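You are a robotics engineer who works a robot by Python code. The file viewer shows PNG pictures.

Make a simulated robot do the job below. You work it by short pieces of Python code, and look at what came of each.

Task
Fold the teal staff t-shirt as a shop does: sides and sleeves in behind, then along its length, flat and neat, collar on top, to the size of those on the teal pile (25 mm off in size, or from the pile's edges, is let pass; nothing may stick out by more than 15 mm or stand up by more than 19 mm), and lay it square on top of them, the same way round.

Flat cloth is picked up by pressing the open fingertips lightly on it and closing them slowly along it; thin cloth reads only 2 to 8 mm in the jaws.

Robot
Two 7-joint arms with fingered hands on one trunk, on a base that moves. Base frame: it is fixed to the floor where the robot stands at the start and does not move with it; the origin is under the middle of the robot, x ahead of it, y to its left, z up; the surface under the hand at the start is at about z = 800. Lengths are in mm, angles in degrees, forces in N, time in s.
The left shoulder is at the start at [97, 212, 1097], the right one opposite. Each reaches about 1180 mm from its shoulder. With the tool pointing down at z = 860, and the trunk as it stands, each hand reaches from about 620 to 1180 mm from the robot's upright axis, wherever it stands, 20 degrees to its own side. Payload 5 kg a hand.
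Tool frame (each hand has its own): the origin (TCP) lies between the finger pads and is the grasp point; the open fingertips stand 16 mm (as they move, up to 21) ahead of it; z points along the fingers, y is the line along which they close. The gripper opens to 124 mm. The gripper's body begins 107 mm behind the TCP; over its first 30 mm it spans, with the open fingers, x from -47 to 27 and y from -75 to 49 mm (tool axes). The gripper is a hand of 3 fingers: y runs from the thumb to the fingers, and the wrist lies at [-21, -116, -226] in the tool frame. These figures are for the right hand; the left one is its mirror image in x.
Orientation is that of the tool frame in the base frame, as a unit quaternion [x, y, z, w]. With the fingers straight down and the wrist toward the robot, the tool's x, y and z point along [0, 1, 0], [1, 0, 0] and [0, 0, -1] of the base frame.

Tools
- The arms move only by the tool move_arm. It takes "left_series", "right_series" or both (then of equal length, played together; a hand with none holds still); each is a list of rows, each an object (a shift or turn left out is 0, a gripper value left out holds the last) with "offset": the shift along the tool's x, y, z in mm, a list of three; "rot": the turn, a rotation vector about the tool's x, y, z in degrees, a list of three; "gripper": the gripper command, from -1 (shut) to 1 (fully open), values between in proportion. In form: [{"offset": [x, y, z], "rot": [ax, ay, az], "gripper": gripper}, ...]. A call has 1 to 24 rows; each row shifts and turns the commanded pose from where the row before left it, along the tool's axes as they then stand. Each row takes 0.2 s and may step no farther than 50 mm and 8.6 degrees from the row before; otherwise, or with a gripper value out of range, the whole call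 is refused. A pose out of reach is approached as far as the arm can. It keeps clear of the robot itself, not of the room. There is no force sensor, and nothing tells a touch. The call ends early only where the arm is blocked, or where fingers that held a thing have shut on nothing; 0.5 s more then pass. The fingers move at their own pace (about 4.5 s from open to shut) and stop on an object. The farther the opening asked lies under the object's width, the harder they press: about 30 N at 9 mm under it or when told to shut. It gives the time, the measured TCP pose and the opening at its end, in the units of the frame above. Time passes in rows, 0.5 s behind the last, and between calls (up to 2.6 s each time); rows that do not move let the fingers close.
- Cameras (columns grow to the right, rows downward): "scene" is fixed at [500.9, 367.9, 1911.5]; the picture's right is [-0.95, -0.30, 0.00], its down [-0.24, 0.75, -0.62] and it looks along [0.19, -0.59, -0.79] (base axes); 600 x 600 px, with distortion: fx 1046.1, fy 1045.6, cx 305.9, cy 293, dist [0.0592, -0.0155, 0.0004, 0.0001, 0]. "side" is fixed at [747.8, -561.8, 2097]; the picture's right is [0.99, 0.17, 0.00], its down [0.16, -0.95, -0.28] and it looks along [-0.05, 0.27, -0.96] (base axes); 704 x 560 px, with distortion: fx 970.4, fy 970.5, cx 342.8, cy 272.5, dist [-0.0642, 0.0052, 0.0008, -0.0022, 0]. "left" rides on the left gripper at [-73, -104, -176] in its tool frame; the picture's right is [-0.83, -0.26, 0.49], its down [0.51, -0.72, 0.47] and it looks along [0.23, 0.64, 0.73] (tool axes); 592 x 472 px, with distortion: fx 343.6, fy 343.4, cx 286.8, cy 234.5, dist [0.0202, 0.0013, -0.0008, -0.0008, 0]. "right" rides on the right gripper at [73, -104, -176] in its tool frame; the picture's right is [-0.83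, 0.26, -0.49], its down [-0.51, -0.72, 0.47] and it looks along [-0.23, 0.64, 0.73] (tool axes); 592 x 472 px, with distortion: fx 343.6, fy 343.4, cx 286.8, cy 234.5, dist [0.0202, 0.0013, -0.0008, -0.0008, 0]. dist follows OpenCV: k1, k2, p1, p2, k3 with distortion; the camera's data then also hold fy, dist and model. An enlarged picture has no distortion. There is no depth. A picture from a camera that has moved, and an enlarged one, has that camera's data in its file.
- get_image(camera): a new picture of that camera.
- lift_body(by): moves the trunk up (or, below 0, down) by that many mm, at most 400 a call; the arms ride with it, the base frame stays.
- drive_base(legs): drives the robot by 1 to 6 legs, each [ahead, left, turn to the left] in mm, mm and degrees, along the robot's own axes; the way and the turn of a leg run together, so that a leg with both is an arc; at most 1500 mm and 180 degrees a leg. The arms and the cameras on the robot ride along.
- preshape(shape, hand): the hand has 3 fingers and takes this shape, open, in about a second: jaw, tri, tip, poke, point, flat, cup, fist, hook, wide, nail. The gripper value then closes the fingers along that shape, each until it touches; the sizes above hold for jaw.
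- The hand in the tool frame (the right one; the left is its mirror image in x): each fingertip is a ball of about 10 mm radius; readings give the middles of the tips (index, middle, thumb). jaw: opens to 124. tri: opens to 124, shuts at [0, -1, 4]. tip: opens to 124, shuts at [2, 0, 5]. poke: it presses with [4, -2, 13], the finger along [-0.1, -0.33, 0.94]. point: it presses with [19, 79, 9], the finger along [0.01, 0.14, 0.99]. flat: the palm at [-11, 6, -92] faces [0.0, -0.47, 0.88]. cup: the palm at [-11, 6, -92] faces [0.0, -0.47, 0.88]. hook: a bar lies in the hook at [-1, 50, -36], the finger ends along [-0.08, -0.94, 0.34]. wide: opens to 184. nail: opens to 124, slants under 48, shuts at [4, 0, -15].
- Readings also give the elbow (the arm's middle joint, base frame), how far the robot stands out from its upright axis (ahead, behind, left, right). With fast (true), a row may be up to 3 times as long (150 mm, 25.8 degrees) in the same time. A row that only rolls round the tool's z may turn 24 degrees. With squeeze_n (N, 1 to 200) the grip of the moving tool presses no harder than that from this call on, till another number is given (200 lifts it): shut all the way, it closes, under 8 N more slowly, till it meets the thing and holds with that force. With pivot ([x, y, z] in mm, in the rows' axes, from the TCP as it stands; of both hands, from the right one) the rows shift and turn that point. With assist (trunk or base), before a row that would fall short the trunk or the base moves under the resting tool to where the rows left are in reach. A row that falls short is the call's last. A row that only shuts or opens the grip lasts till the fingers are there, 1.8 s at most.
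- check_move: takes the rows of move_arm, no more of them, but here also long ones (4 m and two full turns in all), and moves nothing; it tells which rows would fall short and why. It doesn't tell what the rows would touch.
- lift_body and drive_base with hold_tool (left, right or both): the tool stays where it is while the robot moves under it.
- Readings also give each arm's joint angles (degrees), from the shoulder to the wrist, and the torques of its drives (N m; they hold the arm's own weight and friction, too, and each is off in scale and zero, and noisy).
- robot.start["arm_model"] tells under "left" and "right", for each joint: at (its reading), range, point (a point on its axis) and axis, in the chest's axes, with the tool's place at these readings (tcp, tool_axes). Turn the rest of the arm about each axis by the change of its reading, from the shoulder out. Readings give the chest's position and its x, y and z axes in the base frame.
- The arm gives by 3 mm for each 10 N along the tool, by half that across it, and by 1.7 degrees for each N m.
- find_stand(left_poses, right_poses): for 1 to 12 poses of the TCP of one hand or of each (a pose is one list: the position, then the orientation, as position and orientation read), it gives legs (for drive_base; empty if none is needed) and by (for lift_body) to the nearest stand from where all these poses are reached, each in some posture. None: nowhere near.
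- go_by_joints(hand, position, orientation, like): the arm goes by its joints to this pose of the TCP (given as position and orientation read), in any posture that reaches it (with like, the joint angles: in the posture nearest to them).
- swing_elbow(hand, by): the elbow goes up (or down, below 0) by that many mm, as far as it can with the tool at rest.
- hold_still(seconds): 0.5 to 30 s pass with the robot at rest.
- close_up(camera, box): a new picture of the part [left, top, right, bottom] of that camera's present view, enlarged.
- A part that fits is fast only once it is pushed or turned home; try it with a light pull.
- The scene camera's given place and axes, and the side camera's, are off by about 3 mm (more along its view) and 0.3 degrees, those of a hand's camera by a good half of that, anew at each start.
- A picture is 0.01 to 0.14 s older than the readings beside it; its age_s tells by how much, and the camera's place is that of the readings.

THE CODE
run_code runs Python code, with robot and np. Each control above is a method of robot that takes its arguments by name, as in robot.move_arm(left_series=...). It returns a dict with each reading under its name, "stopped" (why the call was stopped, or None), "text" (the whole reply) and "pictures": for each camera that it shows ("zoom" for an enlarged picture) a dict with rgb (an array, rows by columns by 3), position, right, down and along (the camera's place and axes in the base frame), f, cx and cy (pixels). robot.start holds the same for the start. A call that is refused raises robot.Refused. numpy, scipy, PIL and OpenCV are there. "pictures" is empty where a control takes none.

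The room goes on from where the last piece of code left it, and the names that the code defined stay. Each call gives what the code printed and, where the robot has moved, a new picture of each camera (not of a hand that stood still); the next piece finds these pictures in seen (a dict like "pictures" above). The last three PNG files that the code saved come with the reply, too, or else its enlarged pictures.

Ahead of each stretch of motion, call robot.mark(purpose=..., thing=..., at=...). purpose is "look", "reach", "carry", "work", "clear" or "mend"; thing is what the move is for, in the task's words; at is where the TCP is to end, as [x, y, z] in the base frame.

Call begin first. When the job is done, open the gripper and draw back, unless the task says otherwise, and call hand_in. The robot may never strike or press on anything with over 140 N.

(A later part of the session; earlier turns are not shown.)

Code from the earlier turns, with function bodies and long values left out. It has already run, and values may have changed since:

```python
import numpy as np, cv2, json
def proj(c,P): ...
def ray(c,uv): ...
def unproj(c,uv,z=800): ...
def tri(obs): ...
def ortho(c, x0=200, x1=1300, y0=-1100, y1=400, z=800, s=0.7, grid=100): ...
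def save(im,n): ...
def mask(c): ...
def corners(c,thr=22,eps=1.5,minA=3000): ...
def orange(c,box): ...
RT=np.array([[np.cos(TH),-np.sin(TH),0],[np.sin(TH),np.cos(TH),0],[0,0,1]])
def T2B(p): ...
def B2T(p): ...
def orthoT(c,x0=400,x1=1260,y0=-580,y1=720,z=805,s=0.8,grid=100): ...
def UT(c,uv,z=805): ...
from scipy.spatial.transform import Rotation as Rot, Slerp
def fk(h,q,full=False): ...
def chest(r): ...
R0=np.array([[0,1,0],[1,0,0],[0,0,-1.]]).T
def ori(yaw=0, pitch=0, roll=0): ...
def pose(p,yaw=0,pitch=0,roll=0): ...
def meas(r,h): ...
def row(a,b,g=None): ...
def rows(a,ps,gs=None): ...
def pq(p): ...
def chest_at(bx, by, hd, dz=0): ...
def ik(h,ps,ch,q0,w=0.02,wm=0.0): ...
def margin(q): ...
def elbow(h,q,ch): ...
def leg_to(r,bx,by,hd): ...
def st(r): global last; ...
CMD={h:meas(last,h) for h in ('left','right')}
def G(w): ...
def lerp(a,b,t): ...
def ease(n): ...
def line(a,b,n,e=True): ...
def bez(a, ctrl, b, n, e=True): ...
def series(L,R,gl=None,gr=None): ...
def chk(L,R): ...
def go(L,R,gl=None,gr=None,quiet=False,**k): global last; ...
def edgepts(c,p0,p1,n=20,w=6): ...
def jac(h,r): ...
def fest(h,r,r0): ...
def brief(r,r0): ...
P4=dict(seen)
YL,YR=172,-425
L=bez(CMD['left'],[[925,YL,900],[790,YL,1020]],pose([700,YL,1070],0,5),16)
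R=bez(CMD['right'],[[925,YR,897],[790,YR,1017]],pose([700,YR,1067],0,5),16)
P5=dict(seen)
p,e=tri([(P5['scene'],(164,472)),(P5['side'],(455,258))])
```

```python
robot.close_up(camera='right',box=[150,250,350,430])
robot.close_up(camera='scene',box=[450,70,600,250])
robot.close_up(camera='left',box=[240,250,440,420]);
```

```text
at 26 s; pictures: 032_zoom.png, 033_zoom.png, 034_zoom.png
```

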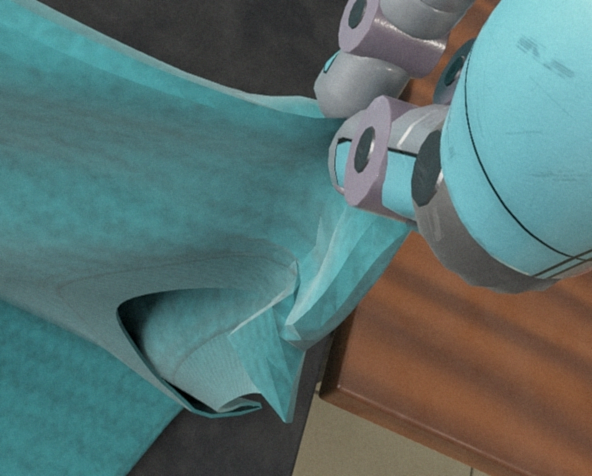

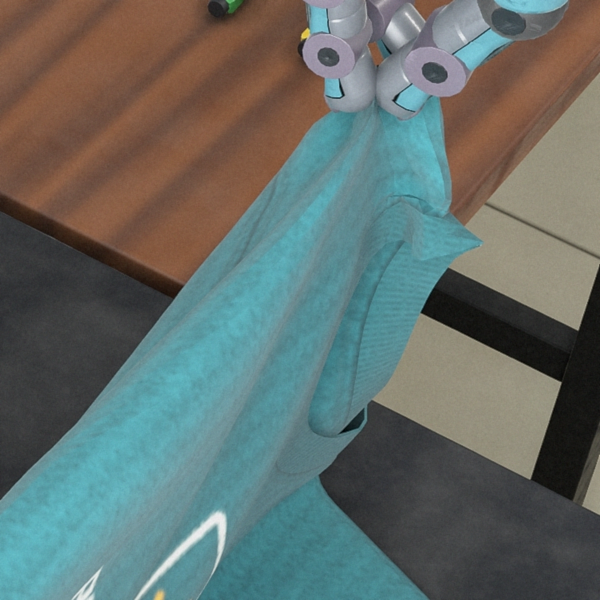

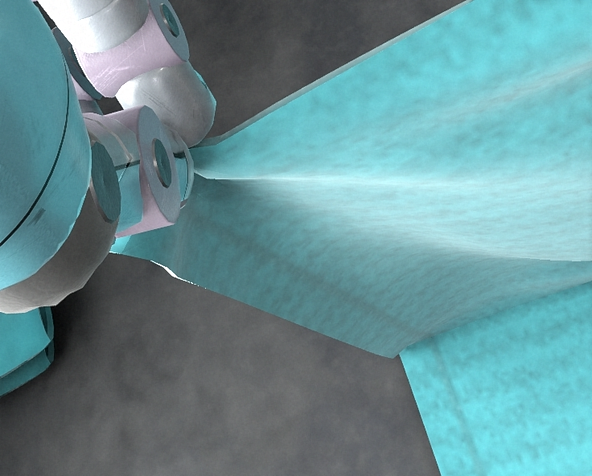

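```python
import shutil, os, importlib.util
print(os.cpu_count())
print({k:shutil.which(k) for k in ('gcc','cc','g++','clang')},{k:bool(importlib.util.find_spec(k)) for k in ('numba','matplotlib')})
print('P4 far corner',UT(P4['side'],[(604,296),(325,147),(162,389),(143,360)]).tolist())
print('P5',UT(P5['side'],[(326,149),(162,389),(143,360),(35,412)]).tolist())
```

```text
2
{'gcc': None, 'cc': None, 'g++': None, 'clang': None} {'numba': False, 'matplotlib': False}
P4 far corner [[1040.2, 203.8], [593.9, 202.0], [581.7, -210.1], [537.9, -189.8]]
P5 [[596.8, 200.0], [581.7, -210.1], [537.9, -189.8], [451.1, -322.0]]
at 26 s; pictures: none, as the robot has not moved
```

```python
L=bez(CMD['left'],[[800,YL,1010],[900,YL,900]],pose([950,YL,836],0,0),14)
R=bez(CMD['right'],[[800,YR,1007],[900,YR,897]],pose([950,YR,833],0,0),14)
L+=[L[-1]]*1+line(L[-1],pose([962,YL,846]),4,False); R+=[R[-1]]*1+line(R[-1],pose([962,YR,843]),4,False)
L+=line(L[-1],pose([965,YL,900]),4); R+=line(R[-1],pose([965,YR,897]),4)
g=[None]*14+[30,30,35,40,45,50,55,60,65]
robot.mark(purpose='mend',thing='teal staff t-shirt, lay the far side back',at=R[-1][0].tolist())
r=go(L,R,g,g)
```

```text
t 31.2 stopped None base [1.0, -129.0] 0.0 chest z 1108.7
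  left [964.5, 173.8, 900.6] ypr [-0.0, 0.1, 0.1] w 62.1 q [110.0, 42.0, -59.0, 78.0, 55.0, -74.0, 30.0]
     tips [[-8.7, 42.3, 4.2], [15.0, 42.0, 5.3], [0.5, -43.6, 3.8]] tq [42.73, 5.43, 20.76, 2.78, -0.11, 1.87, -0.33]
  right [964.7, -424.4, 896.7] ypr [-0.0, 0.3, 0.1] w 61.9 q [117.0, 44.0, -73.0, 78.0, 62.0, -69.0, 35.0]
     tips [[7.5, 40.7, 5.2], [-15.6, 41.9, 5.3], [-0.2, -42.5, 3.7]] tq [51.87, 3.05, 10.79, 4.29, -1.0, 1.04, 0.39]
  lag {'left': [-0.5, 1.8, 0.6], 'right': [-0.3, 0.6, -0.3]}
at 31 s; pictures: scene, right, left, side
```

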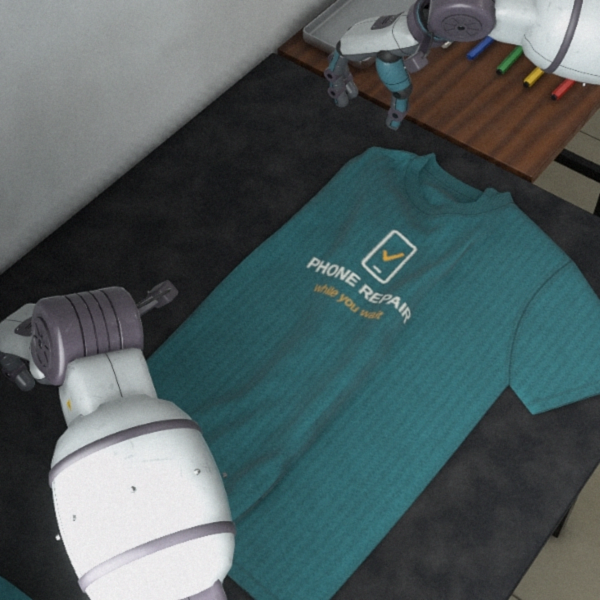

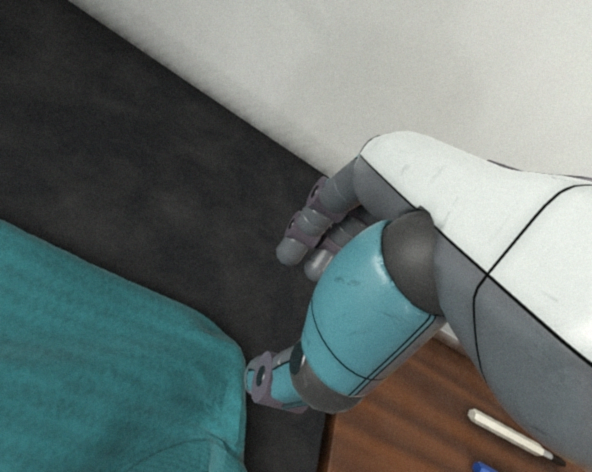

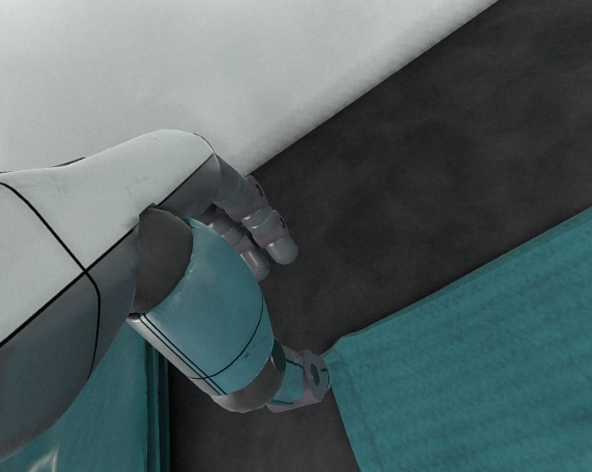

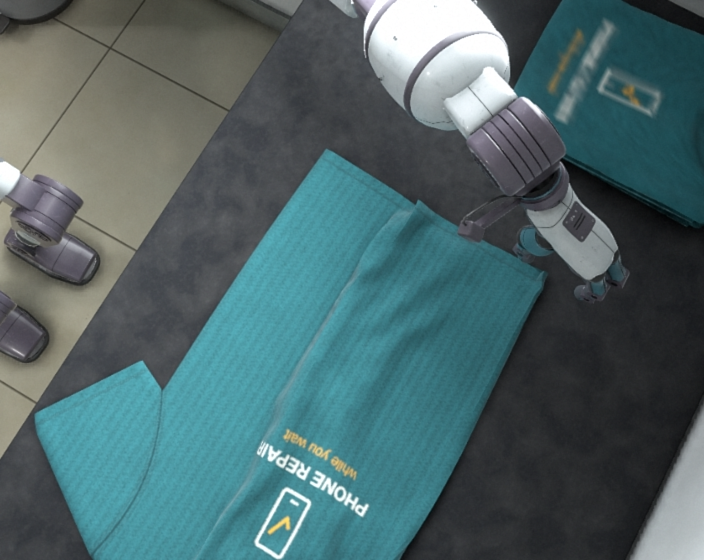

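```python
P6=dict(seen)
def view(P,name,cams=('side','scene'),z=806,x0=420,x1=1150,y0=-560,y1=340,s=1.0,grid=50):
    for c in cams: save(orthoT(P[c],x0,x1,y0,y1,z,s,grid),f'{name}_{c}.png')
view(P6,'v')
zz=robot.close_up(camera='side',box=[310,130,570,340])['pictures']['zoom']; save(zz['rgb'],'z.png')
```

```text
at 31 s; pictures: v_side.png, v_scene.png, z.png
```

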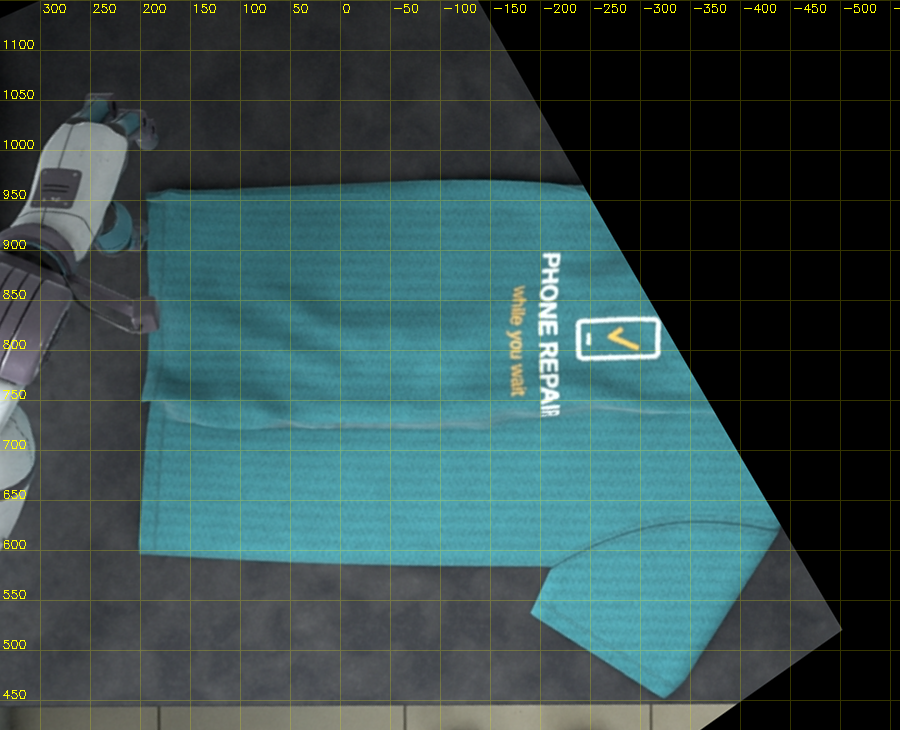

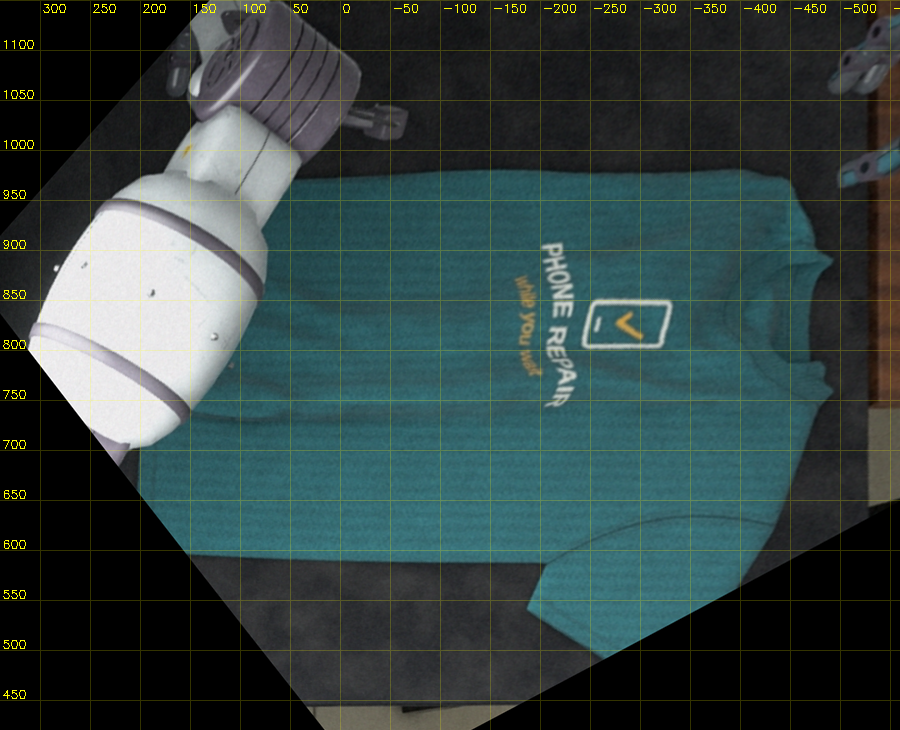

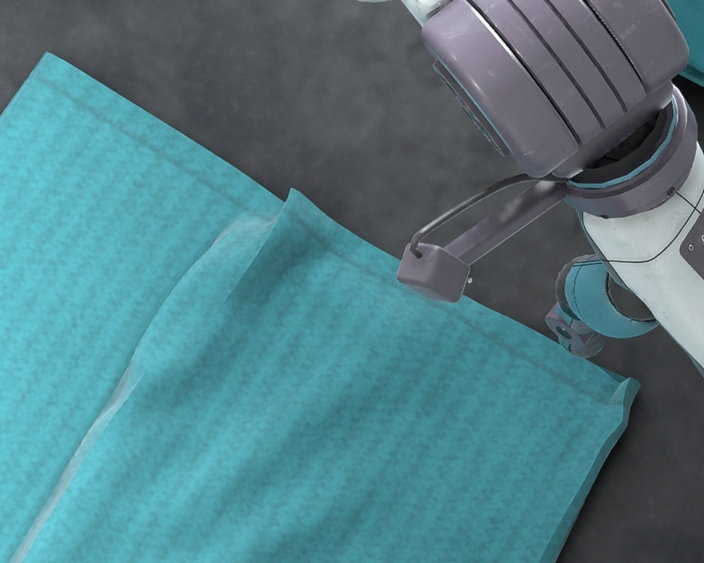

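```python
def touch(hs,xyL=None,step=2.0,want=2.6,zmin=808,maxn=10,base=None):
    # lower the named hands in small steps until each lags its aim by 'want' mm more than in free air
    r0=last
    base=base or {h:meas(last,h)[0][2]-CMD[h][0][2] for h in hs}
    for i in range(maxn):
        lag={h:meas(last,h)[0][2]-CMD[h][0][2]-base[h] for h in hs}
        d={h:(0 if lag[h]>want-0.6 or CMD[h][0][2]<zmin else (step if lag[h]<0.9 else min(step,want-lag[h]+0.3))) for h in hs}
        if not any(d.values()): break
        P={h:([(CMD[h][0]-[0,0,d[h]],CMD[h][1])] if h in hs else None) for h in ('left','right')}
        r=go(P['left'],P['right'],quiet=True)
        print({h:(round(CMD[h][0][2],1),round(meas(r,h)[0][2],1),round(fest(h,r,r0)[2],1)) for h in hs})
    return last
L=bez(CMD['left'],[[730,171,915]],pose([712,171,828],0,-1.2),10)
R=bez(CMD['right'],[[720,-424,915]],pose([699,-424,825],0,-1.6),10)
chk(L,R)
robot.mark(purpose='reach',thing='teal staff t-shirt, near fold line',at=T2B([699,-424,816]).tolist())
r=go(L,R,78,78)
r=touch(('left','right'),step=2.5,want=3.2);st(r)
```

```text
every row is in reach
left fingertips at the last pose, as now bent (base frame): [[764.0, -106.0, 823.0], [772.0, -83.0, 823.0], [687.0, -69.0, 826.0]]
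right fingertips at the last pose, as now bent (base frame): [[550.0, -645.0, 820.0], [543.0, -668.0, 820.0], [469.0, -624.0, 823.0]]
t 33.7 stopped None base [1.0, -129.0] 0.0 chest z 1107.7
  left [711.9, 173.1, 828.7] ypr [0.1, 1.1, 0.2] w 76.6 q [94.0, 67.0, -59.0, 121.0, 53.0, -75.0, 52.0]
     tips [[-9.0, 48.9, 4.6], [16.4, 49.0, 5.3], [0.5, -48.5, 4.1]] tq [26.16, 12.71, 21.01, -0.23, -0.2, 1.48, -0.38]
  right [698.3, -423.0, 826.1] ypr [-0.2, 1.7, 0.1] w 75.9 q [109.0, 69.0, -76.0, 123.0, 55.0, -72.0, 58.0]
     tips [[9.3, 48.6, 5.3], [-15.9, 48.7, 5.3], [-1.2, -48.5, 4.2]] tq [32.81, 8.12, 11.8, 2.85, -1.21, 0.6, 0.33]
  lag {'left': [-0.1, 2.1, 0.7], 'right': [-0.7, 1.0, 1.1]}
{'left': (np.float64(825.5), np.float64(826.0), np.float64(5.1)), 'right': (np.float64(822.5), np.float64(823.8), np.float64(1.2))}
{'left': (np.float64(823.0), np.float64(823.9), np.float64(2.6)), 'right': (np.float64(820.0), np.float64(820.8), np.float64(0.2))}
{'left': (np.float64(820.5), np.float64(822.1), np.float64(4.3)), 'right': (np.float64(817.5), np.float64(819.2), np.float64(-0.4))}
{'left': (np.float64(818.0), np.float64(821.8), np.float64(6.7)), 'right': (np.float64(815.0), np.float64(818.4), np.float64(2.2))}
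{'left': (np.float64(818.0), np.float64(821.6), np.float64(6.9)), 'right': (np.float64(813.8), np.float64(817.6), np.float64(5.7))}
t 36.8 stopped None base [1.0, -129.0] 0.0 chest z 1108.0
  left [711.6, 172.5, 821.6] ypr [0.1, 0.5, 0.1] w 77.5 q [94.0, 67.0, -59.0, 121.0, 52.0, -74.0, 52.0]
     tips [[-8.0, 49.4, 4.6], [16.4, 49.0, 5.3], [-0.2, -50.1, 4.1]] tq [20.63, 13.08, 17.28, 0.03, 0.18, 0.85, -0.64]
  right [698.5, -423.7, 817.6] ypr [-0.2, 1.3, -0.1] w 77.5 q [108.0, 69.0, -76.0, 123.0, 53.0, -71.0, 58.0]
     tips [[7.6, 48.5, 4.3], [-14.9, 49.5, 4.7], [-1.1, -50.0, 4.6]] tq [28.12, 8.14, 8.83, 3.48, -0.21, 0.16, 0.31]
at 37 s; pictures: scene, right, left, side
```

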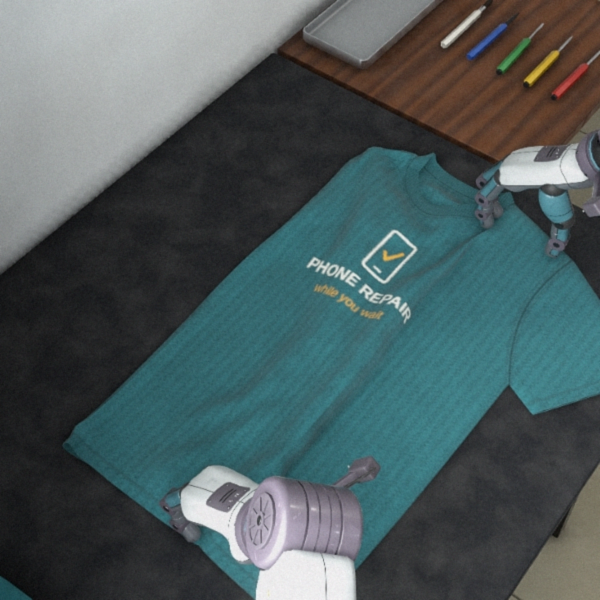

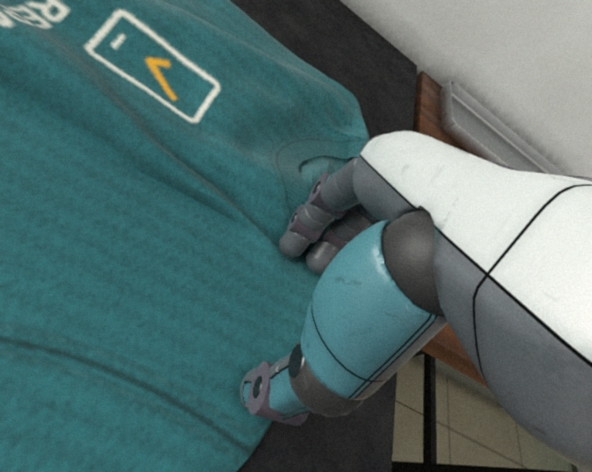

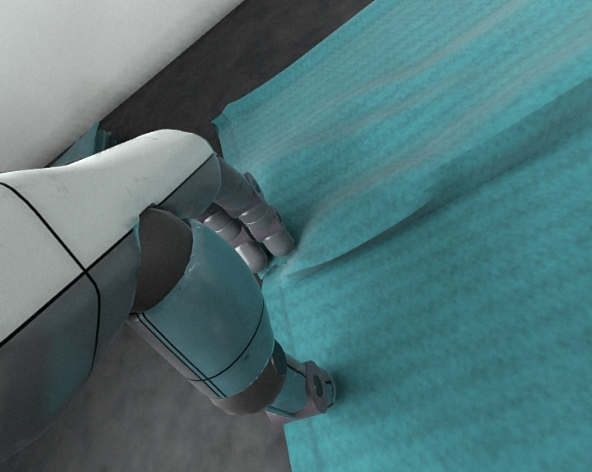

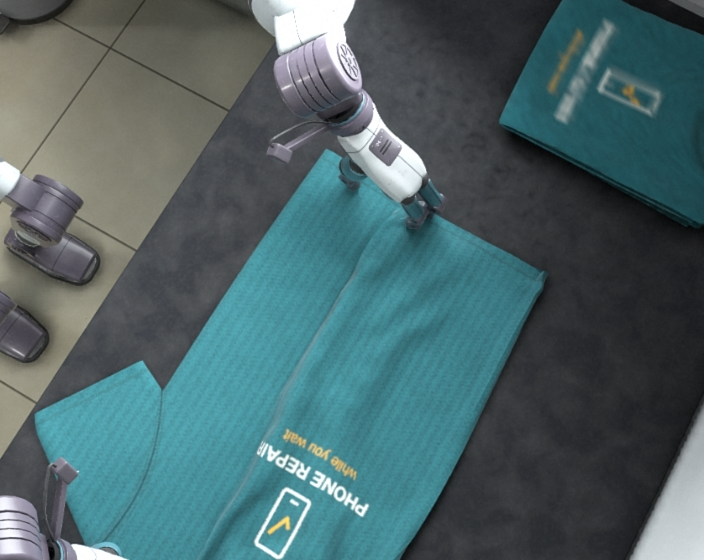

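```python
P7=dict(seen)
def gather(h,w0,ws,side=+1,dz=0):
    # side=+1: the fingers stay, the thumb travels; -1: the thumb stays
    p,R=CMD[h]; y=R[:,1].copy(); y[2]=0; y/=np.linalg.norm(y)
    return [(p+y*side*(w0-w)/2+np.array([0,0,dz*(i+1)/len(ws)]),R) for i,w in enumerate(ws)]
robot.mark(purpose='work',thing='teal staff t-shirt, pinch the near fold line',at=T2B([738,-424,816]).tolist())
ws=list(np.linspace(78,28,12)[1:])
r=go(gather('left',78,ws),gather('right',78,ws),ws,ws)
print(UT(robot.get_image(camera='side')['pictures']['side'],[(325,150)]))
zz=robot.close_up(camera='scene',box=[130,450,300,600])['pictures']['zoom']
zz=robot.close_up(camera='left',box=[200,180,420,420])['pictures']['zoom']
```

```text
t 39.6 stopped None base [1.0, -129.0] 0.0 chest z 1107.9
  left [737.4, 172.7, 821.4] ypr [-0.0, 0.7, 0.0] w 26.9 q [94.0, 64.0, -58.0, 117.0, 52.0, -74.0, 50.0]
     tips [[-7.9, 19.4, 4.7], [15.9, 23.5, 4.0], [-0.5, -19.2, 3.0]] tq [22.06, 12.0, 16.07, -1.21, 0.17, 0.87, -0.39]
  right [723.3, -423.9, 815.7] ypr [-0.2, 1.7, 0.1] w 20.5 q [108.0, 67.0, -76.0, 119.0, 54.0, -70.0, 56.0]
     tips [[8.3, 13.9, 3.7], [-16.2, 17.7, 2.9], [1.4, -9.6, -0.5]] tq [33.62, 9.4, 11.11, 3.31, -1.23, 0.3, 0.28]
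  lag {'left': [0.4, 1.7, 3.4], 'right': [-0.7, 0.1, 1.9]}
[596.3 198. ]
at 40 s; pictures: scene, right, left, side, 048_zoom.png, 049_zoom.png
```

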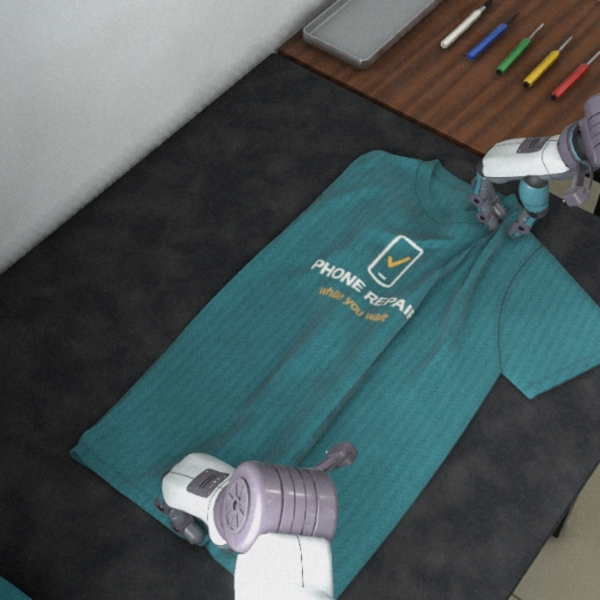

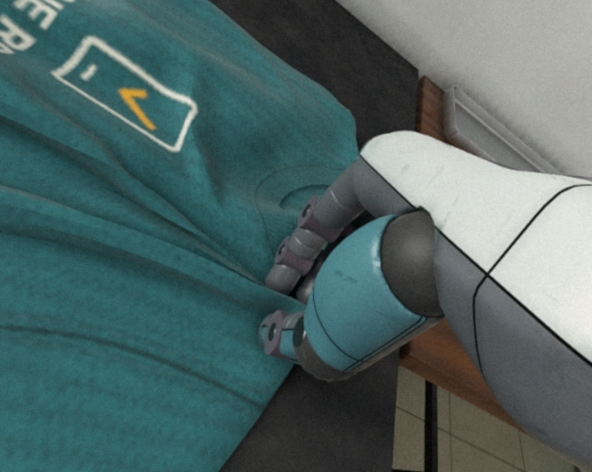

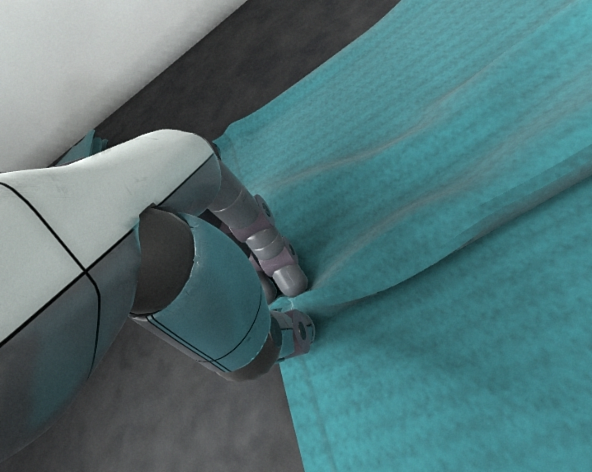

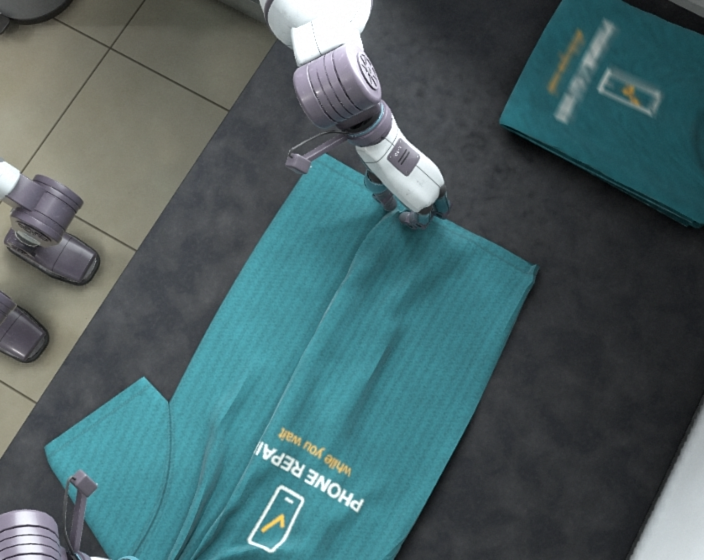

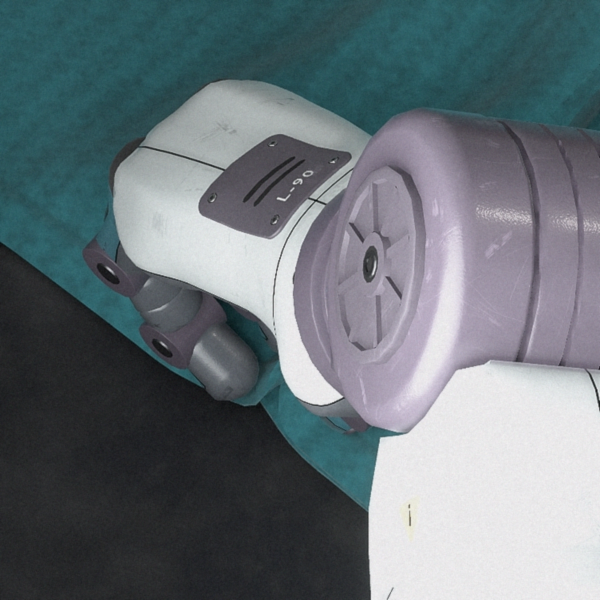

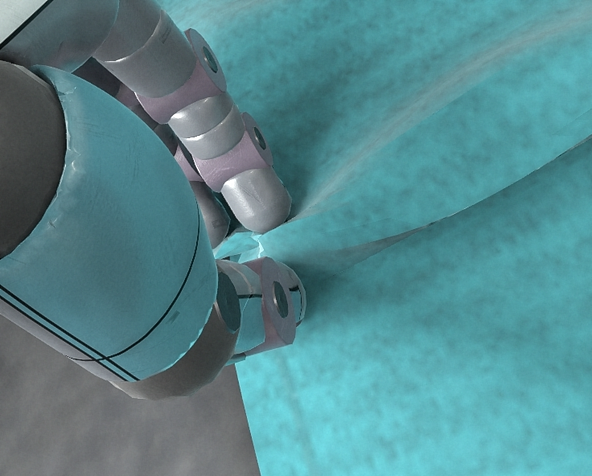

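```python
P8=dict(seen)
robot.mark(purpose='mend',thing='teal staff t-shirt, pinch the hem at the near fold line',at=T2B([712,169,818]).tolist())
a0=CMD['left']
L=line(a0,pose([737,171,828],0,-3.2),2,False)+line(pose([737,171,828],0,-3.2),pose([713,168,828],0,-3.2),9,False)+[pose([713,168,825],0,-3.2)]
g=[28,28]+list(np.linspace(34,82,9))+[82]
r=go(L,None,g)
r=touch(('left',),step=2.5,want=3.6);st(r)
```

```text
t 43.2 stopped None base [1.0, -129.0] 0.0 chest z 1107.6
  left [712.5, 170.3, 826.1] ypr [0.0, 3.3, 0.2] w 79.4 q [94.0, 65.0, -58.0, 120.0, 55.0, -77.0, 51.0]
     tips [[-9.1, 49.8, 4.5], [15.7, 50.1, 5.3], [0.5, -52.3, 4.3]] tq [24.31, 12.64, 20.72, -1.16, -0.05, 1.54, -0.45]
  right [723.6, -423.4, 816.7] ypr [-0.2, 1.7, -0.1] w 15.9 q [108.0, 67.0, -76.0, 119.0, 54.0, -70.0, 56.0]
     tips [[9.8, 14.6, 4.0], [-15.7, 18.4, 4.1], [0.2, -16.7, 2.5]] tq [31.74, 7.45, 9.87, 2.45, -0.98, 0.38, 0.38]
  lag {'left': [-0.5, 2.3, 1.1], 'right': [-0.4, 0.6, 2.9]}
{'left': (np.float64(822.5), np.float64(823.9), np.float64(1.7))}
{'left': (np.float64(820.0), np.float64(823.8), np.float64(4.3))}
{'left': (np.float64(818.8), np.float64(823.2), np.float64(4.7))}
t 45.4 stopped None base [1.0, -129.0] 0.0 chest z 1108.8
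  left [712.4, 170.5, 823.2] ypr [-0.0, 2.6, 0.1] w 82.6 q [94.0, 66.0, -59.0, 120.0, 54.0, -76.0, 51.0]
     tips [[-8.8, 50.0, 3.9], [16.4, 51.0, 4.9], [0.5, -52.3, 4.3]] tq [21.36, 13.47, 16.4, -0.51, 0.12, 0.98, -0.71]
  right [723.2, -423.4, 816.7] ypr [-0.2, 1.7, -0.1] w 15.9 q [108.0, 67.0, -76.0, 119.0, 54.0, -70.0, 56.0]
     tips [[8.9, 15.5, 4.5], [-15.7, 18.4, 4.1], [0.2, -16.7, 2.5]] tq [32.85, 7.79, 9.83, 3.27, -0.91, 0.37, 0.11]
at 45 s; pictures: scene, left, side
```

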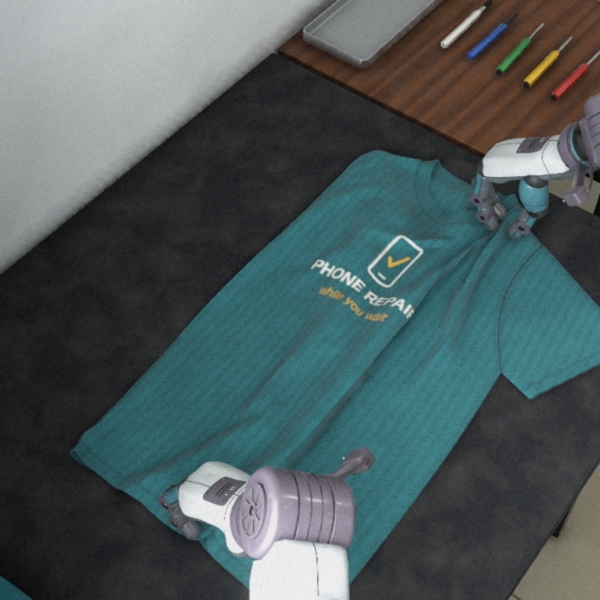

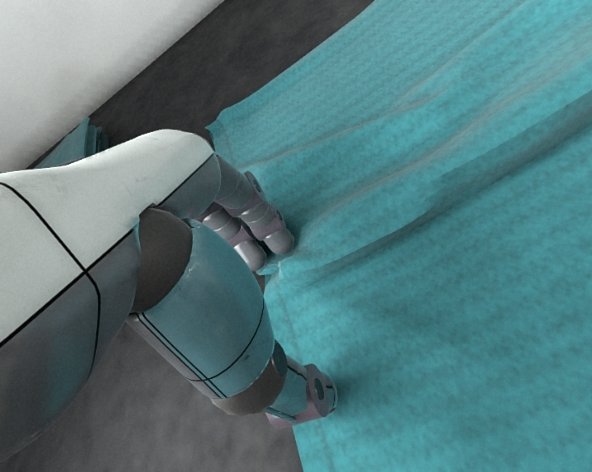

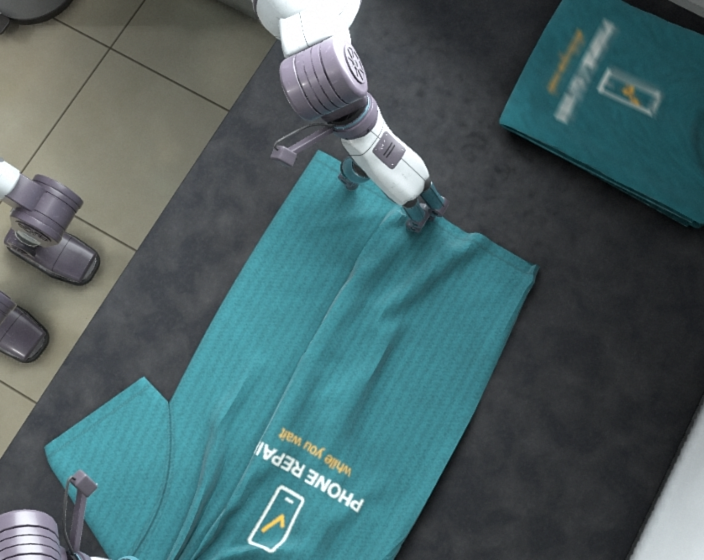

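```python
P9=dict(seen)
robot.mark(purpose='work',thing='teal staff t-shirt, pinch the near fold line',at=T2B([752,168,818]).tolist())
def gpose(w,X0=713,w0=82,Y=168,z=816): return pose([X0+(w0-w)/2,Y,z],0,-(0.9+np.degrees((1.8+1.8*(w0-w)/w0)/(w+21))*1.15))
ws=[82,82]+list(np.linspace(82,40,10)[1:])
r=go([gpose(w) for w in ws],None,ws)
zz=robot.close_up(camera='left',box=[200,180,420,420])['pictures']['zoom']
```

```text
t 48.0 stopped None base [1.0, -129.0] 0.0 chest z 1108.8
  left [734.7, 169.7, 821.9] ypr [-0.1, 2.9, -0.1] w 42.3 q [95.0, 64.0, -58.0, 116.0, 54.0, -76.0, 49.0]
     tips [[-7.8, 29.0, 4.4], [15.5, 28.9, 3.5], [-0.6, -27.3, 2.7]] tq [18.91, 11.0, 14.98, -0.77, 0.68, 0.27, -0.87]
  right [723.1, -423.5, 816.7] ypr [-0.2, 1.7, 0.1] w 15.9 q [108.0, 67.0, -76.0, 119.0, 54.0, -70.0, 56.0]
     tips [[8.9, 15.5, 4.5], [-15.7, 18.4, 4.1], [0.2, -16.7, 2.5]] tq [32.91, 7.6, 10.92, 3.05, -0.96, 0.38, 0.23]
  lag {'left': [0.7, 1.7, 5.9], 'right': [-0.9, 0.5, 2.9]}
at 48 s; pictures: scene, left, side, 057_zoom.png
```

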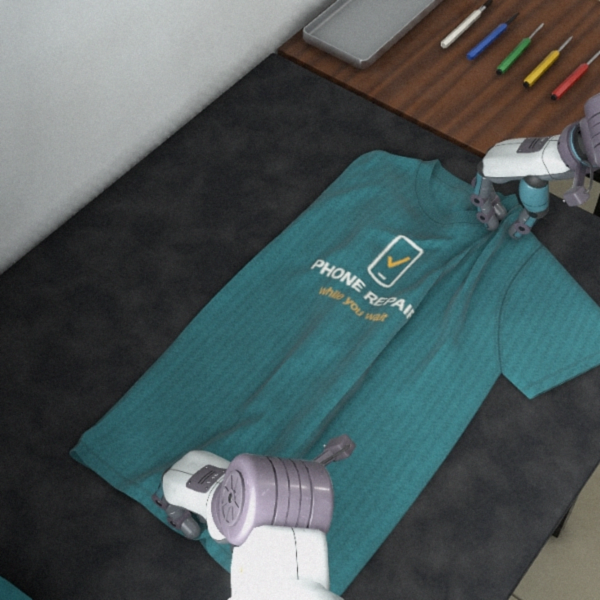

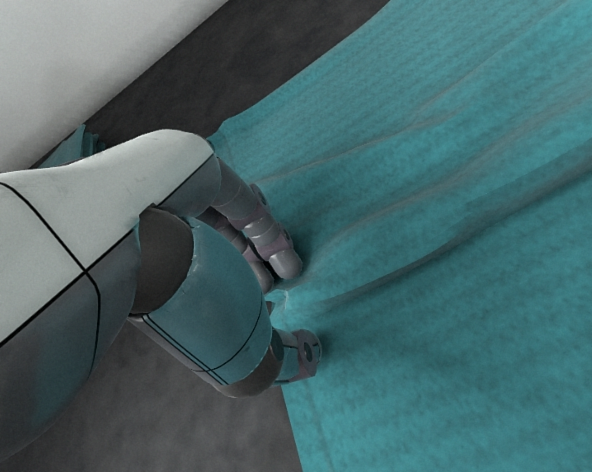

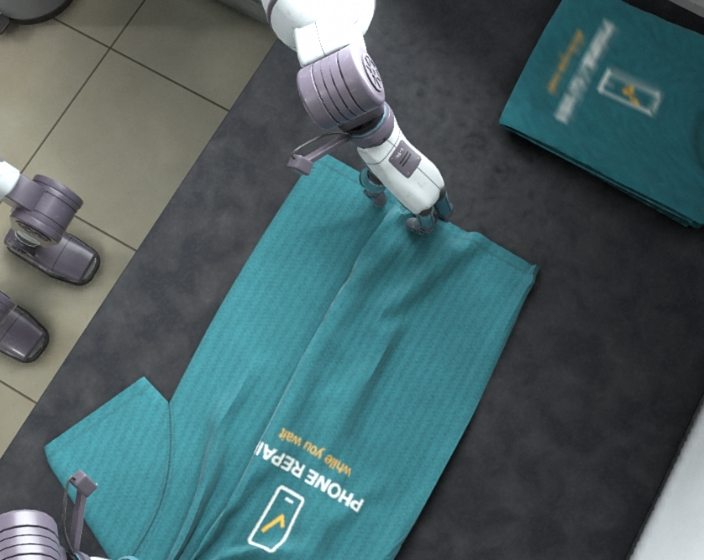

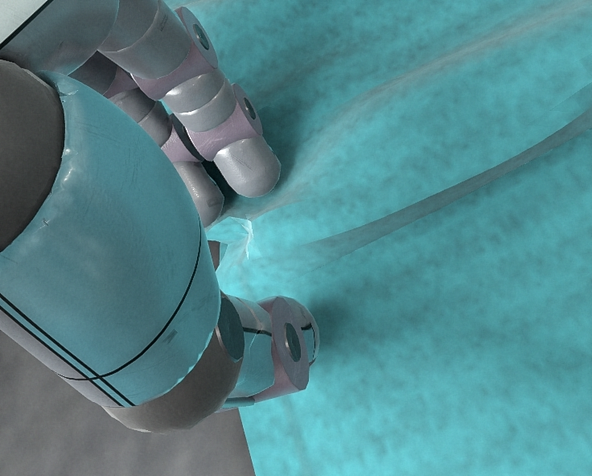

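```python
P10=dict(seen)
robot.close_up(camera='side',box=[345,165,465,260])
robot.close_up(camera='scene',box=[455,160,565,270])
rr=robot.close_up(camera='scene',box=[140,470,240,570]);print(rr.keys())
```

```text
dict_keys(['stopped', 'text', '6.01 times; it has an f, cx and cy of its own', 'pictures'])
at 48 s; pictures: 059_zoom.png, 060_zoom.png, 061_zoom.png
```

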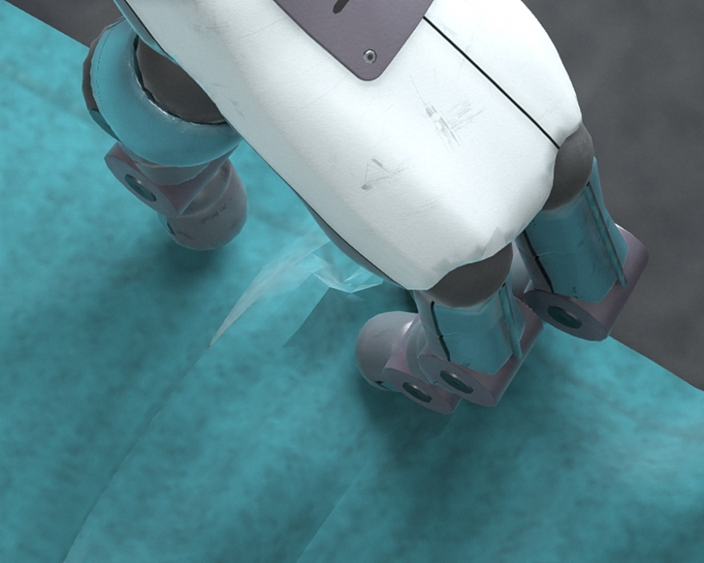

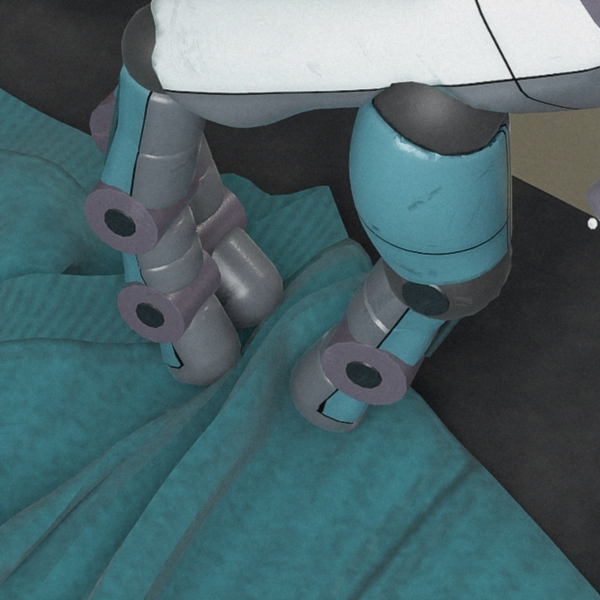

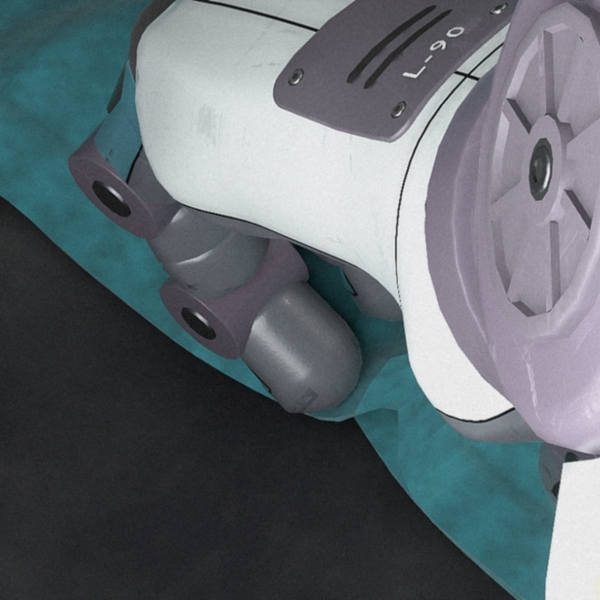

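```python
robot.mark(purpose='mend',thing='teal staff t-shirt, pinch the hem at the near fold line',at=T2B([728,164,818]).tolist())
a0=CMD['left']; up=pose([735,167,838],0,-2.2)
L=line(a0,up,3,False)+line(up,pose([729,164,836],0,-2.2),8,False)+line(pose([729,164,836],0,-2.2),pose([729,164,824],0,-2.2),3,False)
g=[40,42]+list(np.linspace(48,94,9))+[94]*3
r=go(L,None,g)
r=touch(('left',),step=3,want=6.0,base={'left':1.0});st(r)
```

```text
t 53.6 stopped None base [1.0, -129.0] 0.0 chest z 1108.8
  left [728.2, 166.1, 824.7] ypr [-0.1, 2.3, 0.1] w 95.0 q [94.0, 64.0, -58.0, 118.0, 53.0, -77.0, 50.0]
     tips [[-9.0, 57.3, 5.1], [16.5, 56.0, 5.0], [-0.1, -57.8, 3.8]] tq [26.02, 12.22, 19.42, 0.57, -0.05, 1.53, -0.57]
  right [723.5, -423.3, 816.6] ypr [-0.2, 1.7, -0.1] w 15.9 q [108.0, 67.0, -76.0, 119.0, 54.0, -70.0, 56.0]
     tips [[8.9, 15.5, 4.5], [-15.7, 18.4, 4.1], [0.2, -16.7, 2.5]] tq [31.77, 7.94, 10.35, 1.65, -1.1, 0.27, 0.36]
  lag {'left': [-0.8, 2.1, 0.7], 'right': [-0.5, 0.7, 2.8]}
{'left': (np.float64(821.0), np.float64(823.3), np.float64(4.8))}
{'left': (np.float64(818.0), np.float64(822.5), np.float64(8.0))}
{'left': (np.float64(815.2), np.float64(821.5), np.float64(11.7))}
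{'left': (np.float64(814.2), np.float64(821.1), np.float64(11.5))}
t 55.9 stopped None base [1.0, -129.0] 0.0 chest z 1108.7
  left [729.1, 166.0, 821.1] ypr [-0.0, 1.0, -0.0] w 93.2 q [94.0, 64.0, -59.0, 118.0, 52.0, -75.0, 51.0]
     tips [[-8.8, 57.0, 4.8], [15.1, 57.0, 3.4], [-0.1, -57.8, 3.8]] tq [18.29, 13.32, 13.37, -1.3, 0.94, 0.27, -0.75]
  right [723.1, -423.9, 816.8] ypr [-0.2, 1.6, -0.0] w 15.9 q [108.0, 67.0, -76.0, 119.0, 54.0, -70.0, 56.0]
     tips [[8.9, 15.5, 4.5], [-15.7, 18.4, 4.1], [0.2, -16.7, 2.5]] tq [32.55, 8.03, 10.34, 3.11, -1.1, 0.51, 0.27]
at 56 s; pictures: scene, left, side
```

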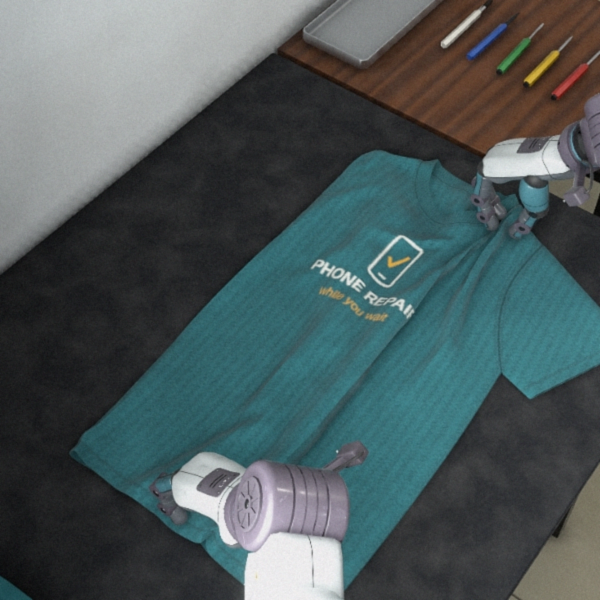

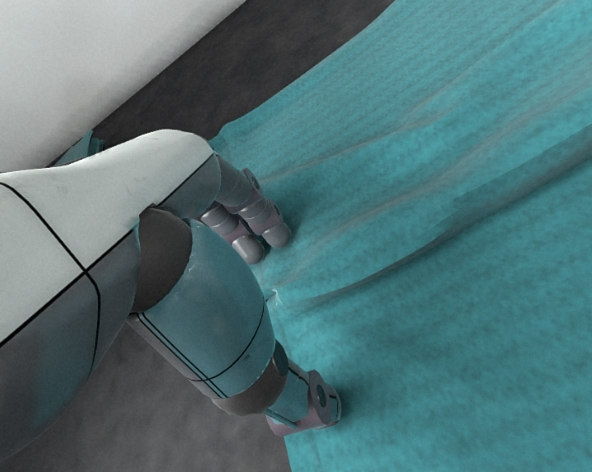

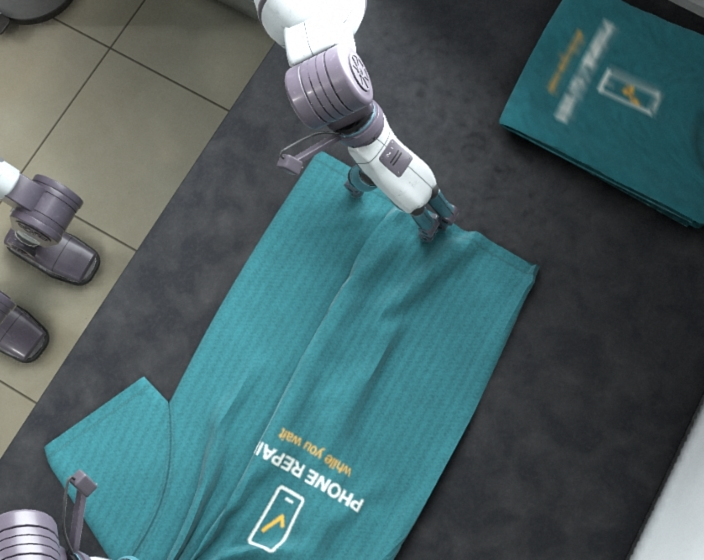

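```python
P11=dict(seen)
robot.mark(purpose='work',thing='teal staff t-shirt, pinch the near fold line',at=T2B([775,164,818]).tolist())
def gpose(w,X0=729,w0=94,Y=164,z=814.2): return pose([X0+(w0-w)/2,Y,z],0,-(1.3+np.degrees((1.8+2.0*(w0-w)/w0)/(w+21))))
ws=list(np.linspace(94,54,11)[1:])
r=go([gpose(w) for w in ws],None,ws)
zz=robot.close_up(camera='side',box=[300,140,480,280])['pictures']['zoom']
```

```text
t 58.6 stopped None base [1.0, -129.0] 0.0 chest z 1108.7
  left [750.2, 165.7, 822.2] ypr [-0.2, 2.0, -0.1] w 53.4 q [95.0, 62.0, -59.0, 115.0, 53.0, -76.0, 49.0]
     tips [[-7.7, 36.7, 4.1], [15.1, 36.5, 4.3], [0.7, -33.1, 3.1]] tq [18.85, 9.54, 11.82, -2.0, 1.59, -0.66, -0.69]
  right [723.1, -423.9, 816.8] ypr [-0.2, 1.7, 0.1] w 15.9 q [108.0, 67.0, -76.0, 119.0, 54.0, -70.0, 56.0]
     tips [[8.9, 15.5, 4.5], [-15.7, 18.4, 4.1], [0.2, -16.7, 2.5]] tq [31.81, 9.09, 11.03, 2.5, -1.0, 0.39, 0.19]
  lag {'left': [1.2, 1.7, 8.0], 'right': [-0.9, 0.1, 3.0]}
at 59 s; pictures: scene, left, side, 069_zoom.png
```

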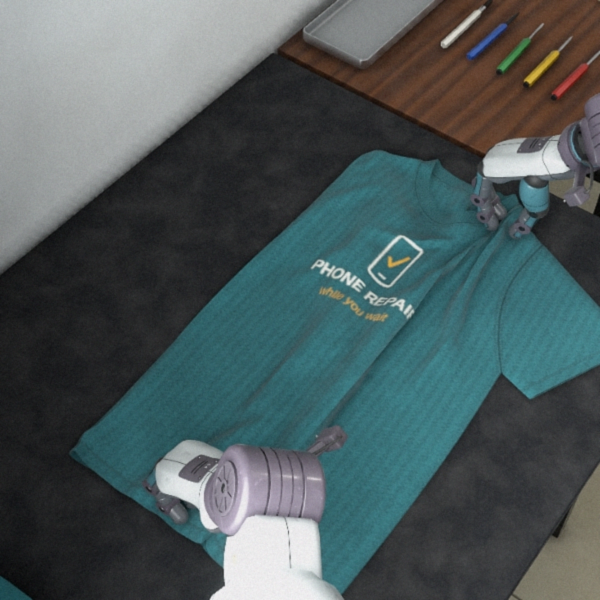

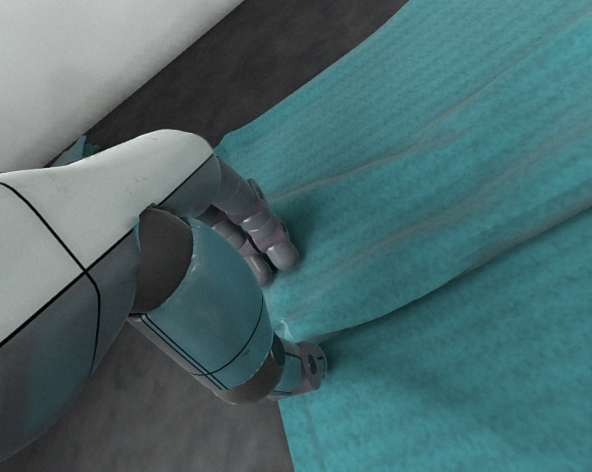

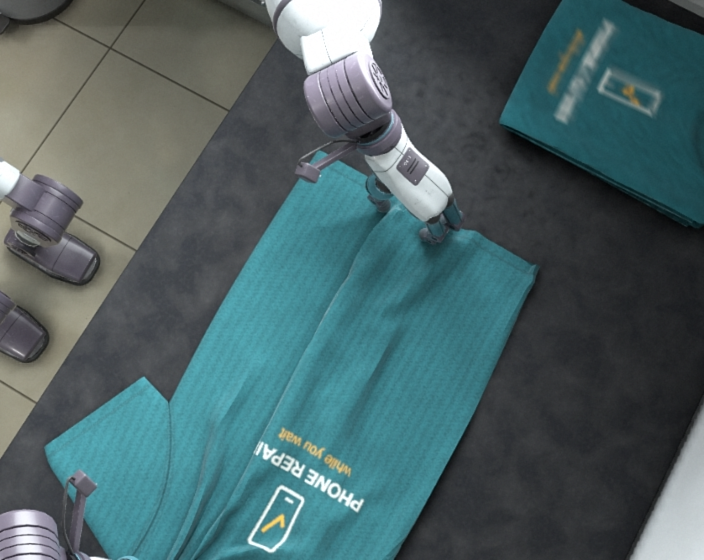

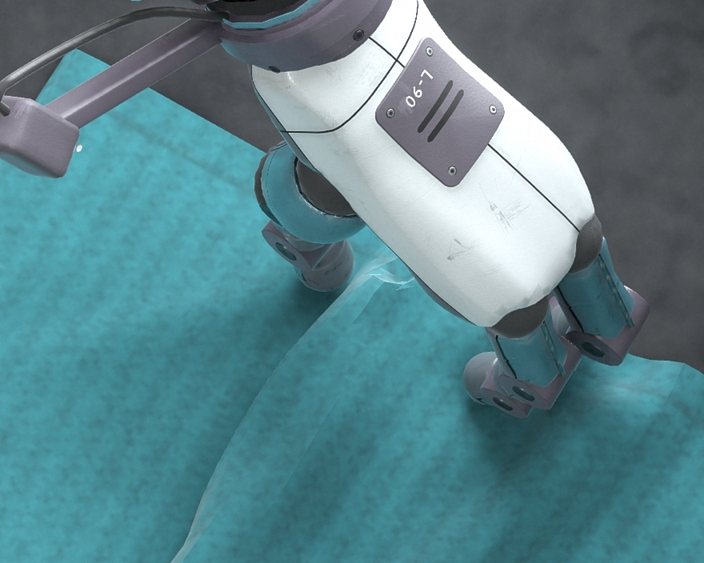

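```python
P12=dict(seen)
def tipsT(r,h):
    p,R=meas(r,h); return np.round(B2T(np.array(r[h+'_fingertips'])@R.T+p),1)
print(tipsT(last,'left').tolist())
for pt in (-5.5,-8):
    r=go([pose([749,164,816.5],0,pt)],None,quiet=True)
    p,R=meas(r,'left');print(pt,np.round(B2T(p),1),np.round(Rot.from_matrix(RT.T@R@R0.T).as_euler('ZYX',degrees=True),1),tipsT(r,'left').tolist(),r['left_joint torques'])
zz=robot.close_up(camera='side',box=[300,140,480,280])['pictures']['zoom']
```

```text
[[786.7, 157.9, 816.8], [786.6, 180.7, 816.6], [717.0, 166.5, 820.3]]
-5.5 [750.1 166.3 824.3] [ 0.2  3.8 -0.1] [[786.9, 157.5, 817.1], [786.0, 182.0, 816.4], [712.5, 165.9, 822.8]] [18.45, 11.63, 12.81, -2.2, 1.18, -0.34, -0.72]
-8 [751.  165.9 825.7] [ 0.4  6.2 -0.3] [[787.5, 157.2, 817.0], [786.5, 181.7, 816.3], [713.4, 165.4, 825.8]] [16.34, 10.13, 10.81, -0.86, 1.97, -0.6, -0.85]
at 60 s; pictures: scene, left, side, 073_zoom.png
```

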